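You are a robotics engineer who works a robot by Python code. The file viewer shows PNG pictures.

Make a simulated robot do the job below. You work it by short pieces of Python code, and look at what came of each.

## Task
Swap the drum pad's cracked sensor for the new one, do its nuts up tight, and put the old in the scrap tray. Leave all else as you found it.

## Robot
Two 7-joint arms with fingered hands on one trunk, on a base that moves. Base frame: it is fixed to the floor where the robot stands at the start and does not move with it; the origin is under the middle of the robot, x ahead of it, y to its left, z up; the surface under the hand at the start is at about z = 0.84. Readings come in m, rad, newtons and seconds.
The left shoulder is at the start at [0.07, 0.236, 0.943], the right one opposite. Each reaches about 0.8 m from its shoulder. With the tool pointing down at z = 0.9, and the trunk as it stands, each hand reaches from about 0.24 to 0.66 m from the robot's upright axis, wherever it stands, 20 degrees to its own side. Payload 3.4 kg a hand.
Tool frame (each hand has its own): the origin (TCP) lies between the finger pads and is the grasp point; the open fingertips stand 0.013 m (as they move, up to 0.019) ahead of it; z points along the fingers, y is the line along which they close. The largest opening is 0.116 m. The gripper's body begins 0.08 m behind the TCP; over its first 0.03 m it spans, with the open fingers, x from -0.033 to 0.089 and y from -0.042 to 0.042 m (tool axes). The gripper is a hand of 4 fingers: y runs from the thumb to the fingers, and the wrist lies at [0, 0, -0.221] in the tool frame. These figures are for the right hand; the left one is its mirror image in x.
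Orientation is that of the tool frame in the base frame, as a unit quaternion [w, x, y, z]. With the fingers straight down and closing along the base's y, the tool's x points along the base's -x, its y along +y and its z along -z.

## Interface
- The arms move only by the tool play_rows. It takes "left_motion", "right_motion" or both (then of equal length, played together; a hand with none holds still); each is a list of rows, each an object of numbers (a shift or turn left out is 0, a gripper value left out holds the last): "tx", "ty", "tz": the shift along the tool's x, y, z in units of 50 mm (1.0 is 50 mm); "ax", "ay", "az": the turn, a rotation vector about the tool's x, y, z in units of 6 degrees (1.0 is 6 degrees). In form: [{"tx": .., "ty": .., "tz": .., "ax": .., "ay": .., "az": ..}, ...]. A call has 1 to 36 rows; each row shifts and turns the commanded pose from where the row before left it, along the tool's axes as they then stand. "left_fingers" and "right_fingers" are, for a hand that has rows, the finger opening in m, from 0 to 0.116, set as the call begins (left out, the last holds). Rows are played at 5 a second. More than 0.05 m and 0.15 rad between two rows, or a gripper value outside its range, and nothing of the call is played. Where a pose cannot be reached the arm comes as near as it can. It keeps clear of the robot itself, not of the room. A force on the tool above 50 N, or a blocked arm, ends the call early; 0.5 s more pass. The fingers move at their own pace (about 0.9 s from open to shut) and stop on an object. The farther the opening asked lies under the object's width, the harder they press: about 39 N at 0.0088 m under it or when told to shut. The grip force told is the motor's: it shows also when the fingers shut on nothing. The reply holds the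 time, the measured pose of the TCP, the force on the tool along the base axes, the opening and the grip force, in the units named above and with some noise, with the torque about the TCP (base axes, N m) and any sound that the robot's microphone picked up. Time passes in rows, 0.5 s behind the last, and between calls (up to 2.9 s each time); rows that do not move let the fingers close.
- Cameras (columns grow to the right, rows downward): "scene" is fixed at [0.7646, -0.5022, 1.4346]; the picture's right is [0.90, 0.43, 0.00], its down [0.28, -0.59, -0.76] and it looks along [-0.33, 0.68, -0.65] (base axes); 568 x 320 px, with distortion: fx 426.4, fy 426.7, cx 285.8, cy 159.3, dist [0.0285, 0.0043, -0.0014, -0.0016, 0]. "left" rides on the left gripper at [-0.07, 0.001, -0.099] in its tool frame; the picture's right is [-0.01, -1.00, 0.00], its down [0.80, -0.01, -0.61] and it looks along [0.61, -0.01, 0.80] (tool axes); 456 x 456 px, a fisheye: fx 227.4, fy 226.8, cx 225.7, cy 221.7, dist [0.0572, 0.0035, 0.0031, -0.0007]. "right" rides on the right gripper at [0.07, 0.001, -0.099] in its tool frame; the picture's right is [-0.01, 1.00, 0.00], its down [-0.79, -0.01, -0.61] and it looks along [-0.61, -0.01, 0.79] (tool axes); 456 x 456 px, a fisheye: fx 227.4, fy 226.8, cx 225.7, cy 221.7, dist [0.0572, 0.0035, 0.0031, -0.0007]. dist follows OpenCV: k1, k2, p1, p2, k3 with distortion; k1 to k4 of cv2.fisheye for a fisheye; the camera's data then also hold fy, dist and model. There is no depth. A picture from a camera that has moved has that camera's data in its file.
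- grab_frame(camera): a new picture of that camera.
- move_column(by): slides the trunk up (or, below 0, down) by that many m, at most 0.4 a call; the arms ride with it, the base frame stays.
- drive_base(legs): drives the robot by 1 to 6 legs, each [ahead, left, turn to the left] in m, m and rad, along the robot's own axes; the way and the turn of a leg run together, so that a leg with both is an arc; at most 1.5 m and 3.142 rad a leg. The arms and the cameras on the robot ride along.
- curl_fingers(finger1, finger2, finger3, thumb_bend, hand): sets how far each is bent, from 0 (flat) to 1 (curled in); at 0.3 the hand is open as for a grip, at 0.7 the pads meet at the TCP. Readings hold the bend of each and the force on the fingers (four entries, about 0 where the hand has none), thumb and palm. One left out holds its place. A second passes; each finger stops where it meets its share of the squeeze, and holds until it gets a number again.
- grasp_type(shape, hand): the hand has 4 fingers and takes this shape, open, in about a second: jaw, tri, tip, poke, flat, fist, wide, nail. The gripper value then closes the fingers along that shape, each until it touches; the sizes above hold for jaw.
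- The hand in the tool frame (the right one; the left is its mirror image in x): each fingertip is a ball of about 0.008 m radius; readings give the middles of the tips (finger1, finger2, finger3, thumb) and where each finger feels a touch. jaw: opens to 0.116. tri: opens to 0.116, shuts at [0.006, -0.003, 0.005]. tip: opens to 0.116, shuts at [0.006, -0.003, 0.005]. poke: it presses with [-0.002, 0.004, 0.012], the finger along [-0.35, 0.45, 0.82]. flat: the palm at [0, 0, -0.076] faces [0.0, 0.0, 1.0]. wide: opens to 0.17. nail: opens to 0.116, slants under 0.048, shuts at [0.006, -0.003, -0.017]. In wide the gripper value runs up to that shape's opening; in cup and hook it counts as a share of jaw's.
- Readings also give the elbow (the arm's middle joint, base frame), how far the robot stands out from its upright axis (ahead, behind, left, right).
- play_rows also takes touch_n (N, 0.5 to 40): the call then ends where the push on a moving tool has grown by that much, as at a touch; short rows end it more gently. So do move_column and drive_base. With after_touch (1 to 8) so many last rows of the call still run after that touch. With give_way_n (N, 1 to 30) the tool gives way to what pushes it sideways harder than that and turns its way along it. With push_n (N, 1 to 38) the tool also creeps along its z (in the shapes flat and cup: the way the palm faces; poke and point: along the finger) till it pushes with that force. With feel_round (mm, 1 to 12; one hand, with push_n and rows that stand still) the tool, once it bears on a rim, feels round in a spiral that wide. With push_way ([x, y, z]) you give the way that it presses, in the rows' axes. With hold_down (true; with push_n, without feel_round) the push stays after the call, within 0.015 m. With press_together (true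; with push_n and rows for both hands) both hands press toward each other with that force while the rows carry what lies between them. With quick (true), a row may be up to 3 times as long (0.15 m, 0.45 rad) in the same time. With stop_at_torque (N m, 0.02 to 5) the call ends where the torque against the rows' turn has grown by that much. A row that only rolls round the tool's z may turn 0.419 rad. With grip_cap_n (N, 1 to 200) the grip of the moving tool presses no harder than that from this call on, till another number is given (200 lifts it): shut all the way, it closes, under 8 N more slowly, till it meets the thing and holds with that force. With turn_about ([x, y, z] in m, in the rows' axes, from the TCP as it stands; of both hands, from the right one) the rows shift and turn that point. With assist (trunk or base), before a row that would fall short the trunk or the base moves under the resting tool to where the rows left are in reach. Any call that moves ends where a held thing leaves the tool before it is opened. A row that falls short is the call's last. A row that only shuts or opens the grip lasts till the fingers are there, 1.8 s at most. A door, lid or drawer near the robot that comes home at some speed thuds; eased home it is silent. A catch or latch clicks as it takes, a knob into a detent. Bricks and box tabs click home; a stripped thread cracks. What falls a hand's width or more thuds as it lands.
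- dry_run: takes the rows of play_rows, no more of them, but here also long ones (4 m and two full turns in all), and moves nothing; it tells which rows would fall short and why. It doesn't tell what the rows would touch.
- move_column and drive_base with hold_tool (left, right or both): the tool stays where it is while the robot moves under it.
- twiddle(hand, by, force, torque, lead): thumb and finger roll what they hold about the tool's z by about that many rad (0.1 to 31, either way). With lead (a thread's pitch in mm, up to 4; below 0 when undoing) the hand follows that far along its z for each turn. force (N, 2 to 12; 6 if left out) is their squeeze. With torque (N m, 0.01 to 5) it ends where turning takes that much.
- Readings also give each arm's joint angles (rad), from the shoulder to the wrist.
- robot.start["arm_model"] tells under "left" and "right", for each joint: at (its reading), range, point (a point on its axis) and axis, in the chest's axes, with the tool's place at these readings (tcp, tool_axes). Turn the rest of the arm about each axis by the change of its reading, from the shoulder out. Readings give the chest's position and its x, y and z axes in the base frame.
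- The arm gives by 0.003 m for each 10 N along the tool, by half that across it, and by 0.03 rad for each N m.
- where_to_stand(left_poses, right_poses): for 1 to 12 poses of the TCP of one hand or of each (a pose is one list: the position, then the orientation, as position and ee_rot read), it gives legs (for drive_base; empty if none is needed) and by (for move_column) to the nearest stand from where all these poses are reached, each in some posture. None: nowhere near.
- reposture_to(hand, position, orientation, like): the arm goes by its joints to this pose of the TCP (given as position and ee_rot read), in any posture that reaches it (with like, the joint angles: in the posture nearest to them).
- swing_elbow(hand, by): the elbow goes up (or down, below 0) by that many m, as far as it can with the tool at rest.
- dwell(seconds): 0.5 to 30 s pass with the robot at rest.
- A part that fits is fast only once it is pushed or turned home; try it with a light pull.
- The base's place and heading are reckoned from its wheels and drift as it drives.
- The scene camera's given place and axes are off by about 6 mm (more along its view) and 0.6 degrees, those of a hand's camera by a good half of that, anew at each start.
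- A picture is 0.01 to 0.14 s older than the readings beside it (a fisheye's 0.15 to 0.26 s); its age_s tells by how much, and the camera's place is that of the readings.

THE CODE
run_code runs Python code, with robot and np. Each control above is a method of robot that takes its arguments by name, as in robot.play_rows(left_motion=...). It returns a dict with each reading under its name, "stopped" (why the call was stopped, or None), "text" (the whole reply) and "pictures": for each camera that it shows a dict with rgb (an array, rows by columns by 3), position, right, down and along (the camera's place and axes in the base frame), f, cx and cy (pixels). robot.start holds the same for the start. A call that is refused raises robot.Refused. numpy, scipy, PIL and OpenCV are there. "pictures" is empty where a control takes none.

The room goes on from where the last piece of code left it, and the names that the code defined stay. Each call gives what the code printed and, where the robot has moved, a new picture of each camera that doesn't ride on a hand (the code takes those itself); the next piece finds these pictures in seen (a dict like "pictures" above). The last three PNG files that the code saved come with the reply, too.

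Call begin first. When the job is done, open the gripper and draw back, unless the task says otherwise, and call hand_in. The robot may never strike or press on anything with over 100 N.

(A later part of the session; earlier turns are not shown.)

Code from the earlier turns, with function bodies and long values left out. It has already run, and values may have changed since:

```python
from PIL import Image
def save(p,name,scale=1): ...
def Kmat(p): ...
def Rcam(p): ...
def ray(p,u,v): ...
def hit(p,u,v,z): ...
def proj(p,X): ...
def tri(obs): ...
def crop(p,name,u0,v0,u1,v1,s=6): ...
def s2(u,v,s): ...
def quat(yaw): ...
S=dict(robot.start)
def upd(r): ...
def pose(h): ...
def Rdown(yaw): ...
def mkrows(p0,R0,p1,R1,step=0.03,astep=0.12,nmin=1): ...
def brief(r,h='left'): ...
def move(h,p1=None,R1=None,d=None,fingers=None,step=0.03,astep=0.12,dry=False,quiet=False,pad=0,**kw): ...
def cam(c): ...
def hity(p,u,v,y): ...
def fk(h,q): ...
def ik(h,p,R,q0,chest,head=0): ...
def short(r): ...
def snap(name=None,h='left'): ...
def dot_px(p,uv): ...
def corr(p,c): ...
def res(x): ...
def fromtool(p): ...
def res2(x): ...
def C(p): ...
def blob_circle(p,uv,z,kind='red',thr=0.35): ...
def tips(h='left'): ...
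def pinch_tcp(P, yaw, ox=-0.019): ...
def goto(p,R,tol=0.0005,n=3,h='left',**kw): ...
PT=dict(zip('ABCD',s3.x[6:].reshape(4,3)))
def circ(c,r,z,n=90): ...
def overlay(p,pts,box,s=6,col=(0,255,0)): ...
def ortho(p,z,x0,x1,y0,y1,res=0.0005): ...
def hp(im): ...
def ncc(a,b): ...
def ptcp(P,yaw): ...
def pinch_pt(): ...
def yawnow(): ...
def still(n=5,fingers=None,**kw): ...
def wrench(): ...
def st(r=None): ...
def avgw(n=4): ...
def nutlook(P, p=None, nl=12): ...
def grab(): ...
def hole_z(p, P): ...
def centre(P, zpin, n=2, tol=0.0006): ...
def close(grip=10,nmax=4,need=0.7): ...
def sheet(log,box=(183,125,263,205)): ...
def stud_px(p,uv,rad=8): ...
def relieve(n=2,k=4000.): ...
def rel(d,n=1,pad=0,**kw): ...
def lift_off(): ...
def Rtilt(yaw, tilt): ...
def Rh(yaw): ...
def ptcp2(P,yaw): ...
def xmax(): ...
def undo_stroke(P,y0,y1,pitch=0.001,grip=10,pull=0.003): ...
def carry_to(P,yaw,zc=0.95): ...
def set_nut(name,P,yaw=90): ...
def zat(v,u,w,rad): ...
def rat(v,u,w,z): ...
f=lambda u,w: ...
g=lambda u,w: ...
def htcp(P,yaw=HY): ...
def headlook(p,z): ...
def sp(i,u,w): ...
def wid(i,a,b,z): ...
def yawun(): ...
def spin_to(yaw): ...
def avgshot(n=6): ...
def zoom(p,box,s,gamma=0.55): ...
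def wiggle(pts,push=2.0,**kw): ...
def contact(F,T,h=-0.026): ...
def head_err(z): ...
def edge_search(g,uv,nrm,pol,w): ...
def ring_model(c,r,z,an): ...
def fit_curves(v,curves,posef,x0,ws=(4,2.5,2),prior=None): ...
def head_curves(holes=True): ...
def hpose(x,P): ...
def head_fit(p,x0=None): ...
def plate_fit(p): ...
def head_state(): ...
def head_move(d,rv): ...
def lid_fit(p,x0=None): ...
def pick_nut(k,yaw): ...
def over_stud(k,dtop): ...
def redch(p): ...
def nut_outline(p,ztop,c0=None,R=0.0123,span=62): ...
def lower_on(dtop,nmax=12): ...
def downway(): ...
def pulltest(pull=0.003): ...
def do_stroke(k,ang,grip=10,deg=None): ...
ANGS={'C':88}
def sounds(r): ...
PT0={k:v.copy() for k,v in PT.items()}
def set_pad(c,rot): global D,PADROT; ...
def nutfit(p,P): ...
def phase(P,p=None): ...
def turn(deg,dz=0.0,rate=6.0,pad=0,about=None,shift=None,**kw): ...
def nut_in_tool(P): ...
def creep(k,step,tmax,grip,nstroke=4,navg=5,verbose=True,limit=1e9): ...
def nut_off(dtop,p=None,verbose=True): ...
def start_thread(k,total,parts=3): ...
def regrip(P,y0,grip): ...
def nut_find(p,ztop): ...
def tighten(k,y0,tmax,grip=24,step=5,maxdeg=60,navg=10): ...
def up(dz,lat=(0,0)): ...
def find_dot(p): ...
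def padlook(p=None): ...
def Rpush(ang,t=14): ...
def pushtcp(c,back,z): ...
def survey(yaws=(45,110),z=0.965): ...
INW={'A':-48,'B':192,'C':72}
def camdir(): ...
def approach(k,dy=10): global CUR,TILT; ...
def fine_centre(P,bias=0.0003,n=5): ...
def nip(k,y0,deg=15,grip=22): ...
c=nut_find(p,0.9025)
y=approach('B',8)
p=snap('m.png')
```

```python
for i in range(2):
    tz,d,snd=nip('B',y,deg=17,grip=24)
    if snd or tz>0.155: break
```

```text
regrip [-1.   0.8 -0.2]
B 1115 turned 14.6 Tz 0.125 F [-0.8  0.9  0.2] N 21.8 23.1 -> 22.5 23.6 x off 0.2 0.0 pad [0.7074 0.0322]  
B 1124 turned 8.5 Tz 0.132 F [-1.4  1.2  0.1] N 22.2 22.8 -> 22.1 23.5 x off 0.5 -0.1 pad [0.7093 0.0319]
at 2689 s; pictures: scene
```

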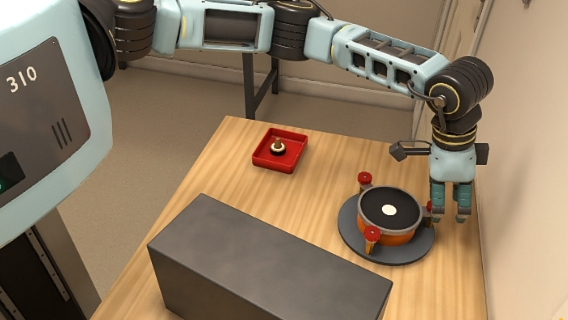

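```python
for i in range(2):
    tz,d,snd=nip('B',y+(4 if i==0 else -4),deg=19,grip=28)
    if snd or tz>0.19: break
```

```text
regrip [-1.8  0.9 -0.3]
B 1132 turned 8.5 Tz 0.148 F [ 4.9  2.4 -0.2] N 25.7 27.0 -> 26.5 25.5 x off 0.3 -2.7 pad [0.7097 0.0319]  
B 1140 turned 8.3 Tz 0.161 F [ 6.6  1.  -0.3] N 25.9 27.9 -> 26.8 25.1 x off -0.0 -2.6 pad [0.7087 0.0319]
at 2717 s; pictures: scene
```

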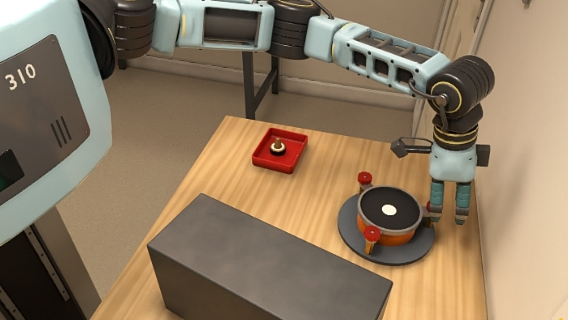

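```python
yy=(28.5-ANGS['B'])%30; yy+=30*round((210-yy)/30); print(yy)
p=grab(); c=nut_find(p,0.9025); print(c,PT['B']); PT['B'][:2]=c[:2]
tz,d,snd=nip('B',yy,deg=19,grip=28)
```

```text
208.1019980842093
[0.7758 0.0614 0.9025] [0.7751 0.0604 0.9025]
B 1152 turned 11.2 Tz 0.218 F [-2.1  0.9 -0.2] N 25.6 26.5 -> 26.7 28.1 x off 0.1 -1.0 pad [0.7097 0.0332]
at 2727 s; pictures: scene
```

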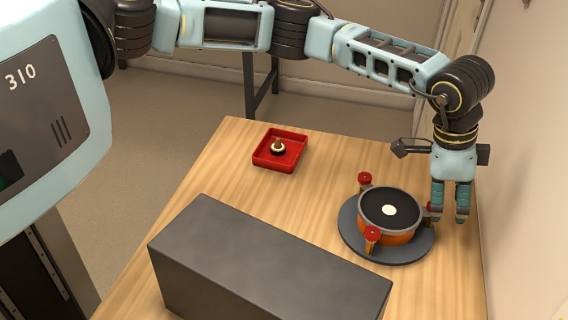

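```python
up(0.045,lat=(-0.02,0))
print(pinch_pt())
y=approach('A',8)
yy=(1144.4+INW['A']+PADROT+8-ANGS['A'])  # same knurl phase as in the last good nip
print(y,yy)
p=grab(); c=nut_find(p,0.9025); print(c,PT['A']); PT['A'][:2]=c[:2]
tz,d,snd=nip('A',yy,deg=12,grip=26)
p=snap('m.png')
```

```text
[0.756  0.0611 0.9442]
t=2739.1 left p=[0.6321 0.0868 0.9449] yaw=-29.1 z=[ 0.003 -0.003 -1.   ] F=[0.4, 0.5, -0.5] T=[-0.01, -0.02, 0.01] open=0.034 grip=0.0 stop=None
   | left joints allow a turn about the tool's z of: [1.396, -4.538]
t=2740.5 left p=[0.6305 0.0854 0.9203] yaw=-29.5 z=[ 0.003 -0.003 -1.   ] F=[0.3, -0.5, -0.2] T=[0.01, 0.03, 0.01] open=0.034 grip=0.0 stop=None
   | left joints allow a turn about the tool's z of: [1.396, -4.538]
[ 0.0006  0.0016 -0.0013]
-29.159919836235666 -34.61093159431516
[0.6481 0.0783 0.9025] [0.6479 0.0763 0.9025]
A 1150 turned 0.4 Tz 0.144 F [-0.6 -1.   0.2] N 23.9 25.4 -> 24.0 24.9 x off -0.5 0.2 pad [0.7072 0.0335]
at 2753 s; pictures: scene, m.png
```

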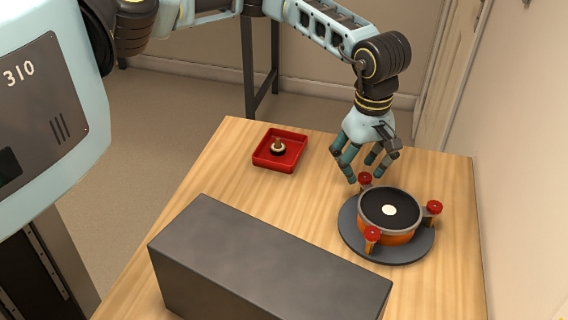

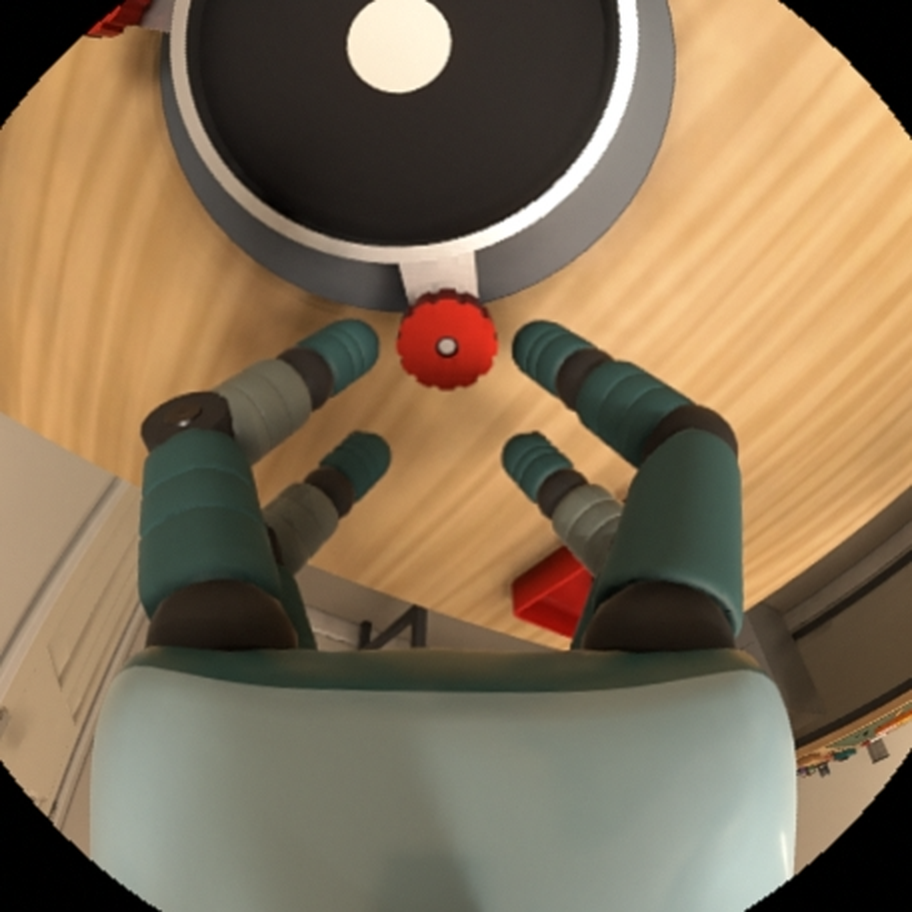

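```python
up(0.06)
TILT=0
r=move('left',[0.70,0.04,0.975],Rdown(yawun()),quiet=True)
cn,rot=survey()
print('off mm',((cn-PT0['D'])*1000).round(1),rot)
```

```text
t=2760.1 left p=[0.7131 0.0291 0.964 ] yaw=45.0 z=[-0.001  0.002 -1.   ] F=[-0.3, -0.2, -0.4] T=[-0.02, 0.02, -0.02] open=0.1158 grip=0.1 stop=None
   | left joints allow a turn about the tool's z of: [2.793, -3.142]
t=2763.2 left p=[0.7128 0.0283 0.9649] yaw=110.2 z=[-0.001 -0.002 -1.   ] F=[-0.2, 0.7, -0.5] T=[0.0, 0.0, 0.03] open=0.1158 grip=0.3 stop=None
   | left joints allow a turn about the tool's z of: [3.84, -2.094]
A [0.6473 0.0781 0.9022] 2 moved mm [-20.8  -3.3]
B [0.7756 0.0621 0.9022] 2 moved mm [-14.3  20.2]
C [ 0.6974 -0.0411  0.9022] 2 moved mm [2.4 3. ]
D [0.7073 0.0327 0.887 ] 2 moved mm [-10.4   6.4]
centre [0.7073 0.0327 0.887 ] rot 10.8
off mm [-10.4   6.4   0. ] 10.772907578928198
at 2764 s; pictures: scene, m.png
```

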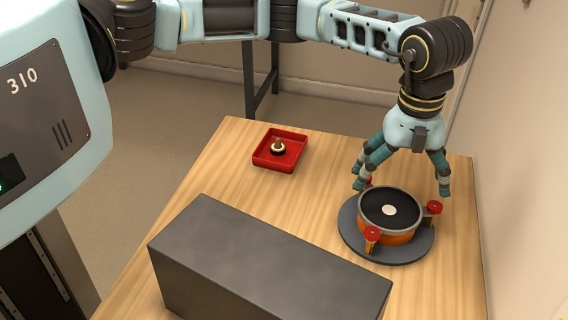

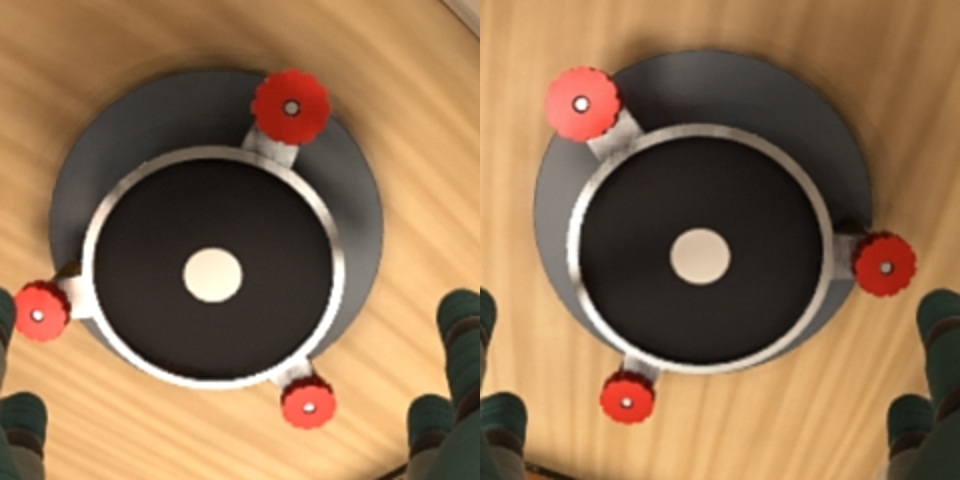

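```python
up(0.06)
spin_to(90)
r=move('left',[0.50,0.07,1.03],Rdown(90),quiet=True,touch_n=6); print(r['stopped'], pose('left')[0])
p=grab()
Image.fromarray(p['rgb']).resize((912,912),Image.BICUBIC).save('tray.png')
r=move('left',[0.45,0.08,1.12],Rdown(90),quiet=True,touch_n=6); print(r['stopped'], pose('left')[0], S['left_opening'])
s=robot.grab_frame(camera='scene')
s=s['pictures']['scene'] if 'pictures' in s else s
a=robot.start['pictures']['scene']['rgb']; b=s['rgb']
Image.fromarray(np.vstack([a,b])).resize((1136,1280),Image.BICUBIC).save('cmp.png')
```

```text
None [0.5011 0.0706 1.0308]
None [0.4485 0.0809 1.1208] 0.1158
at 2781 s; pictures: scene, tray.png, cmp.png
```

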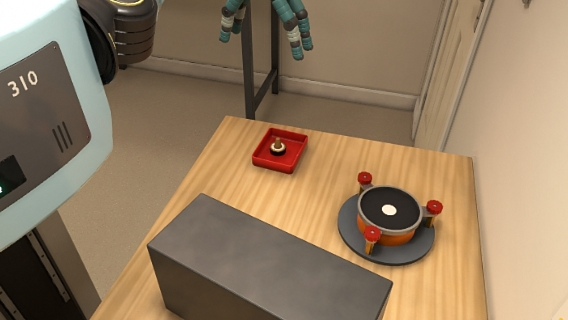

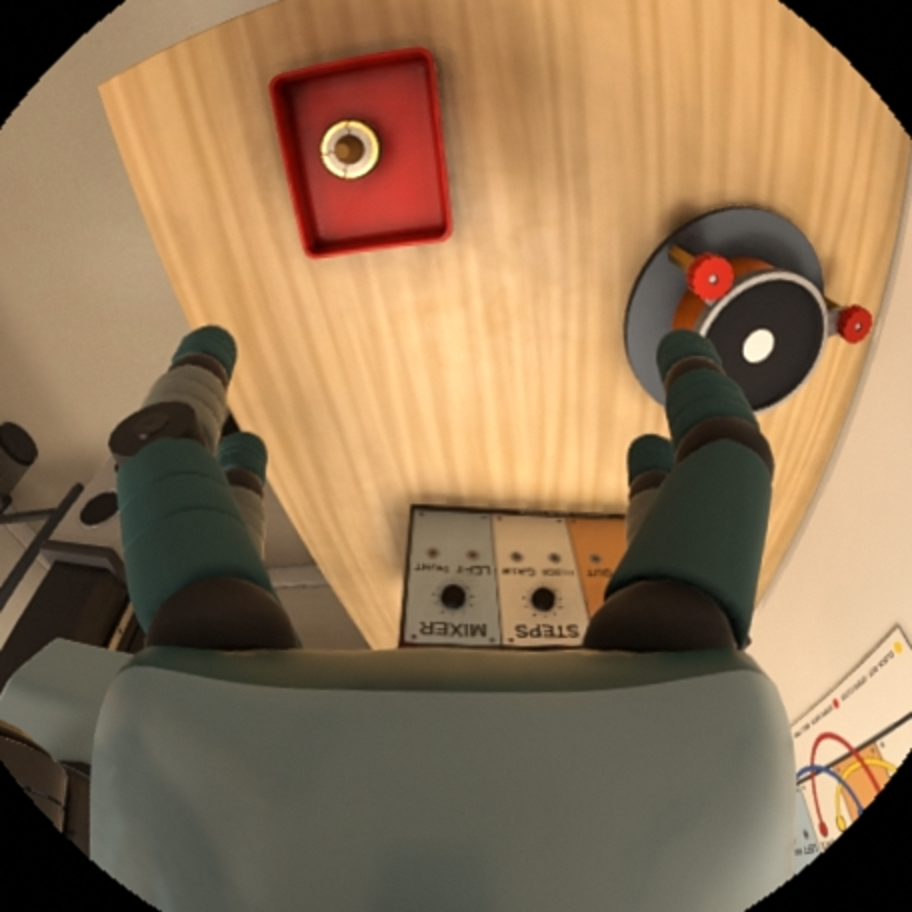

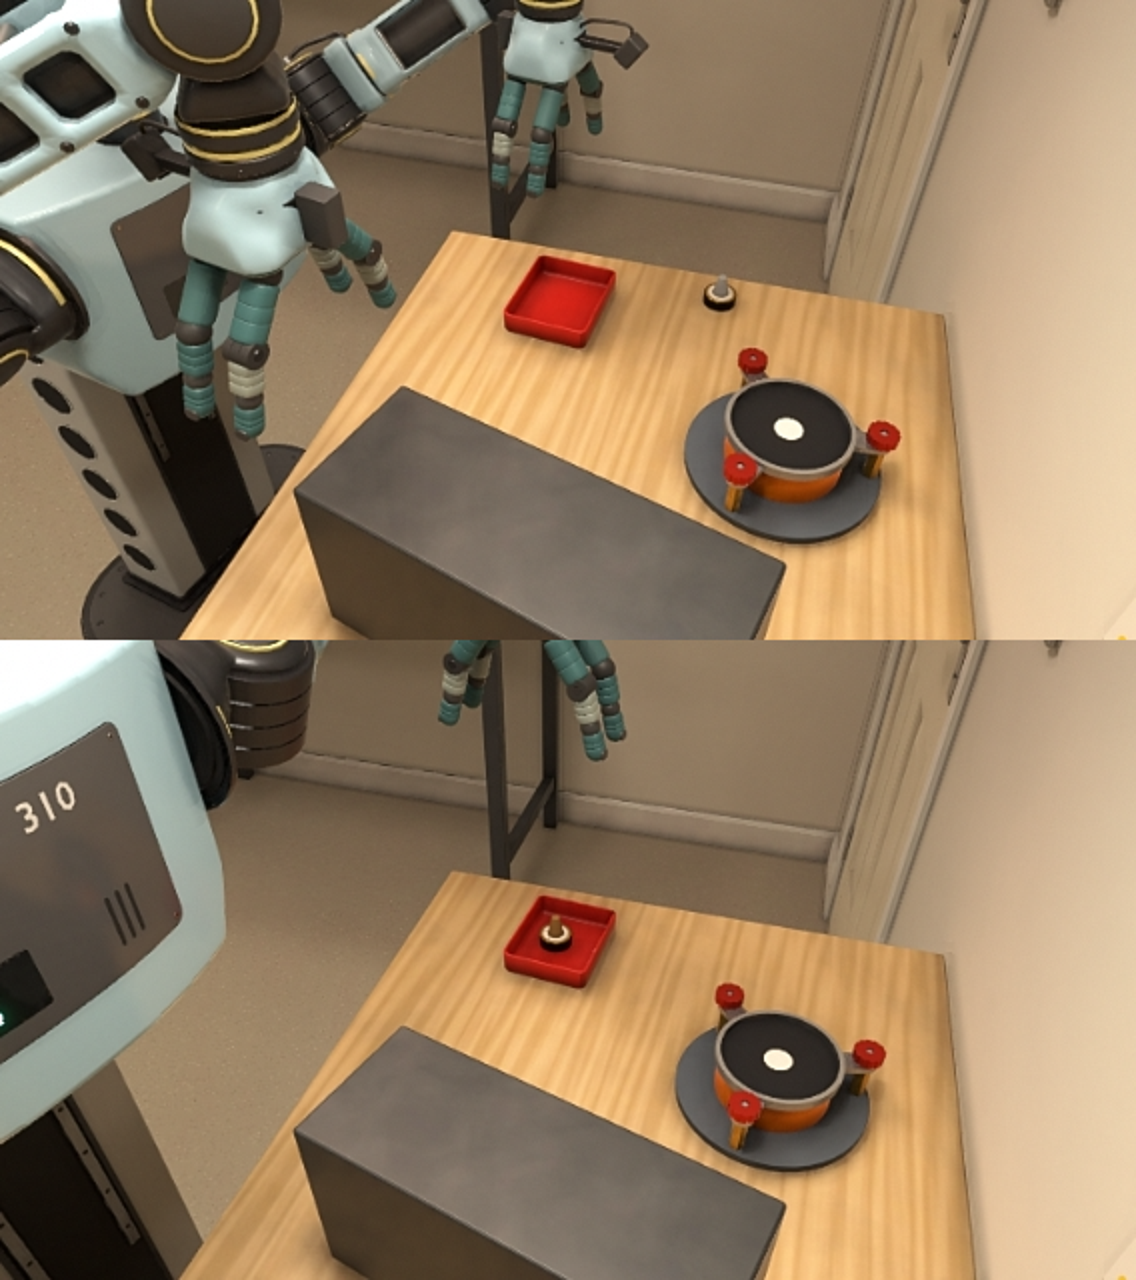

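Request:
hand_in()

```text
Handed in.
```

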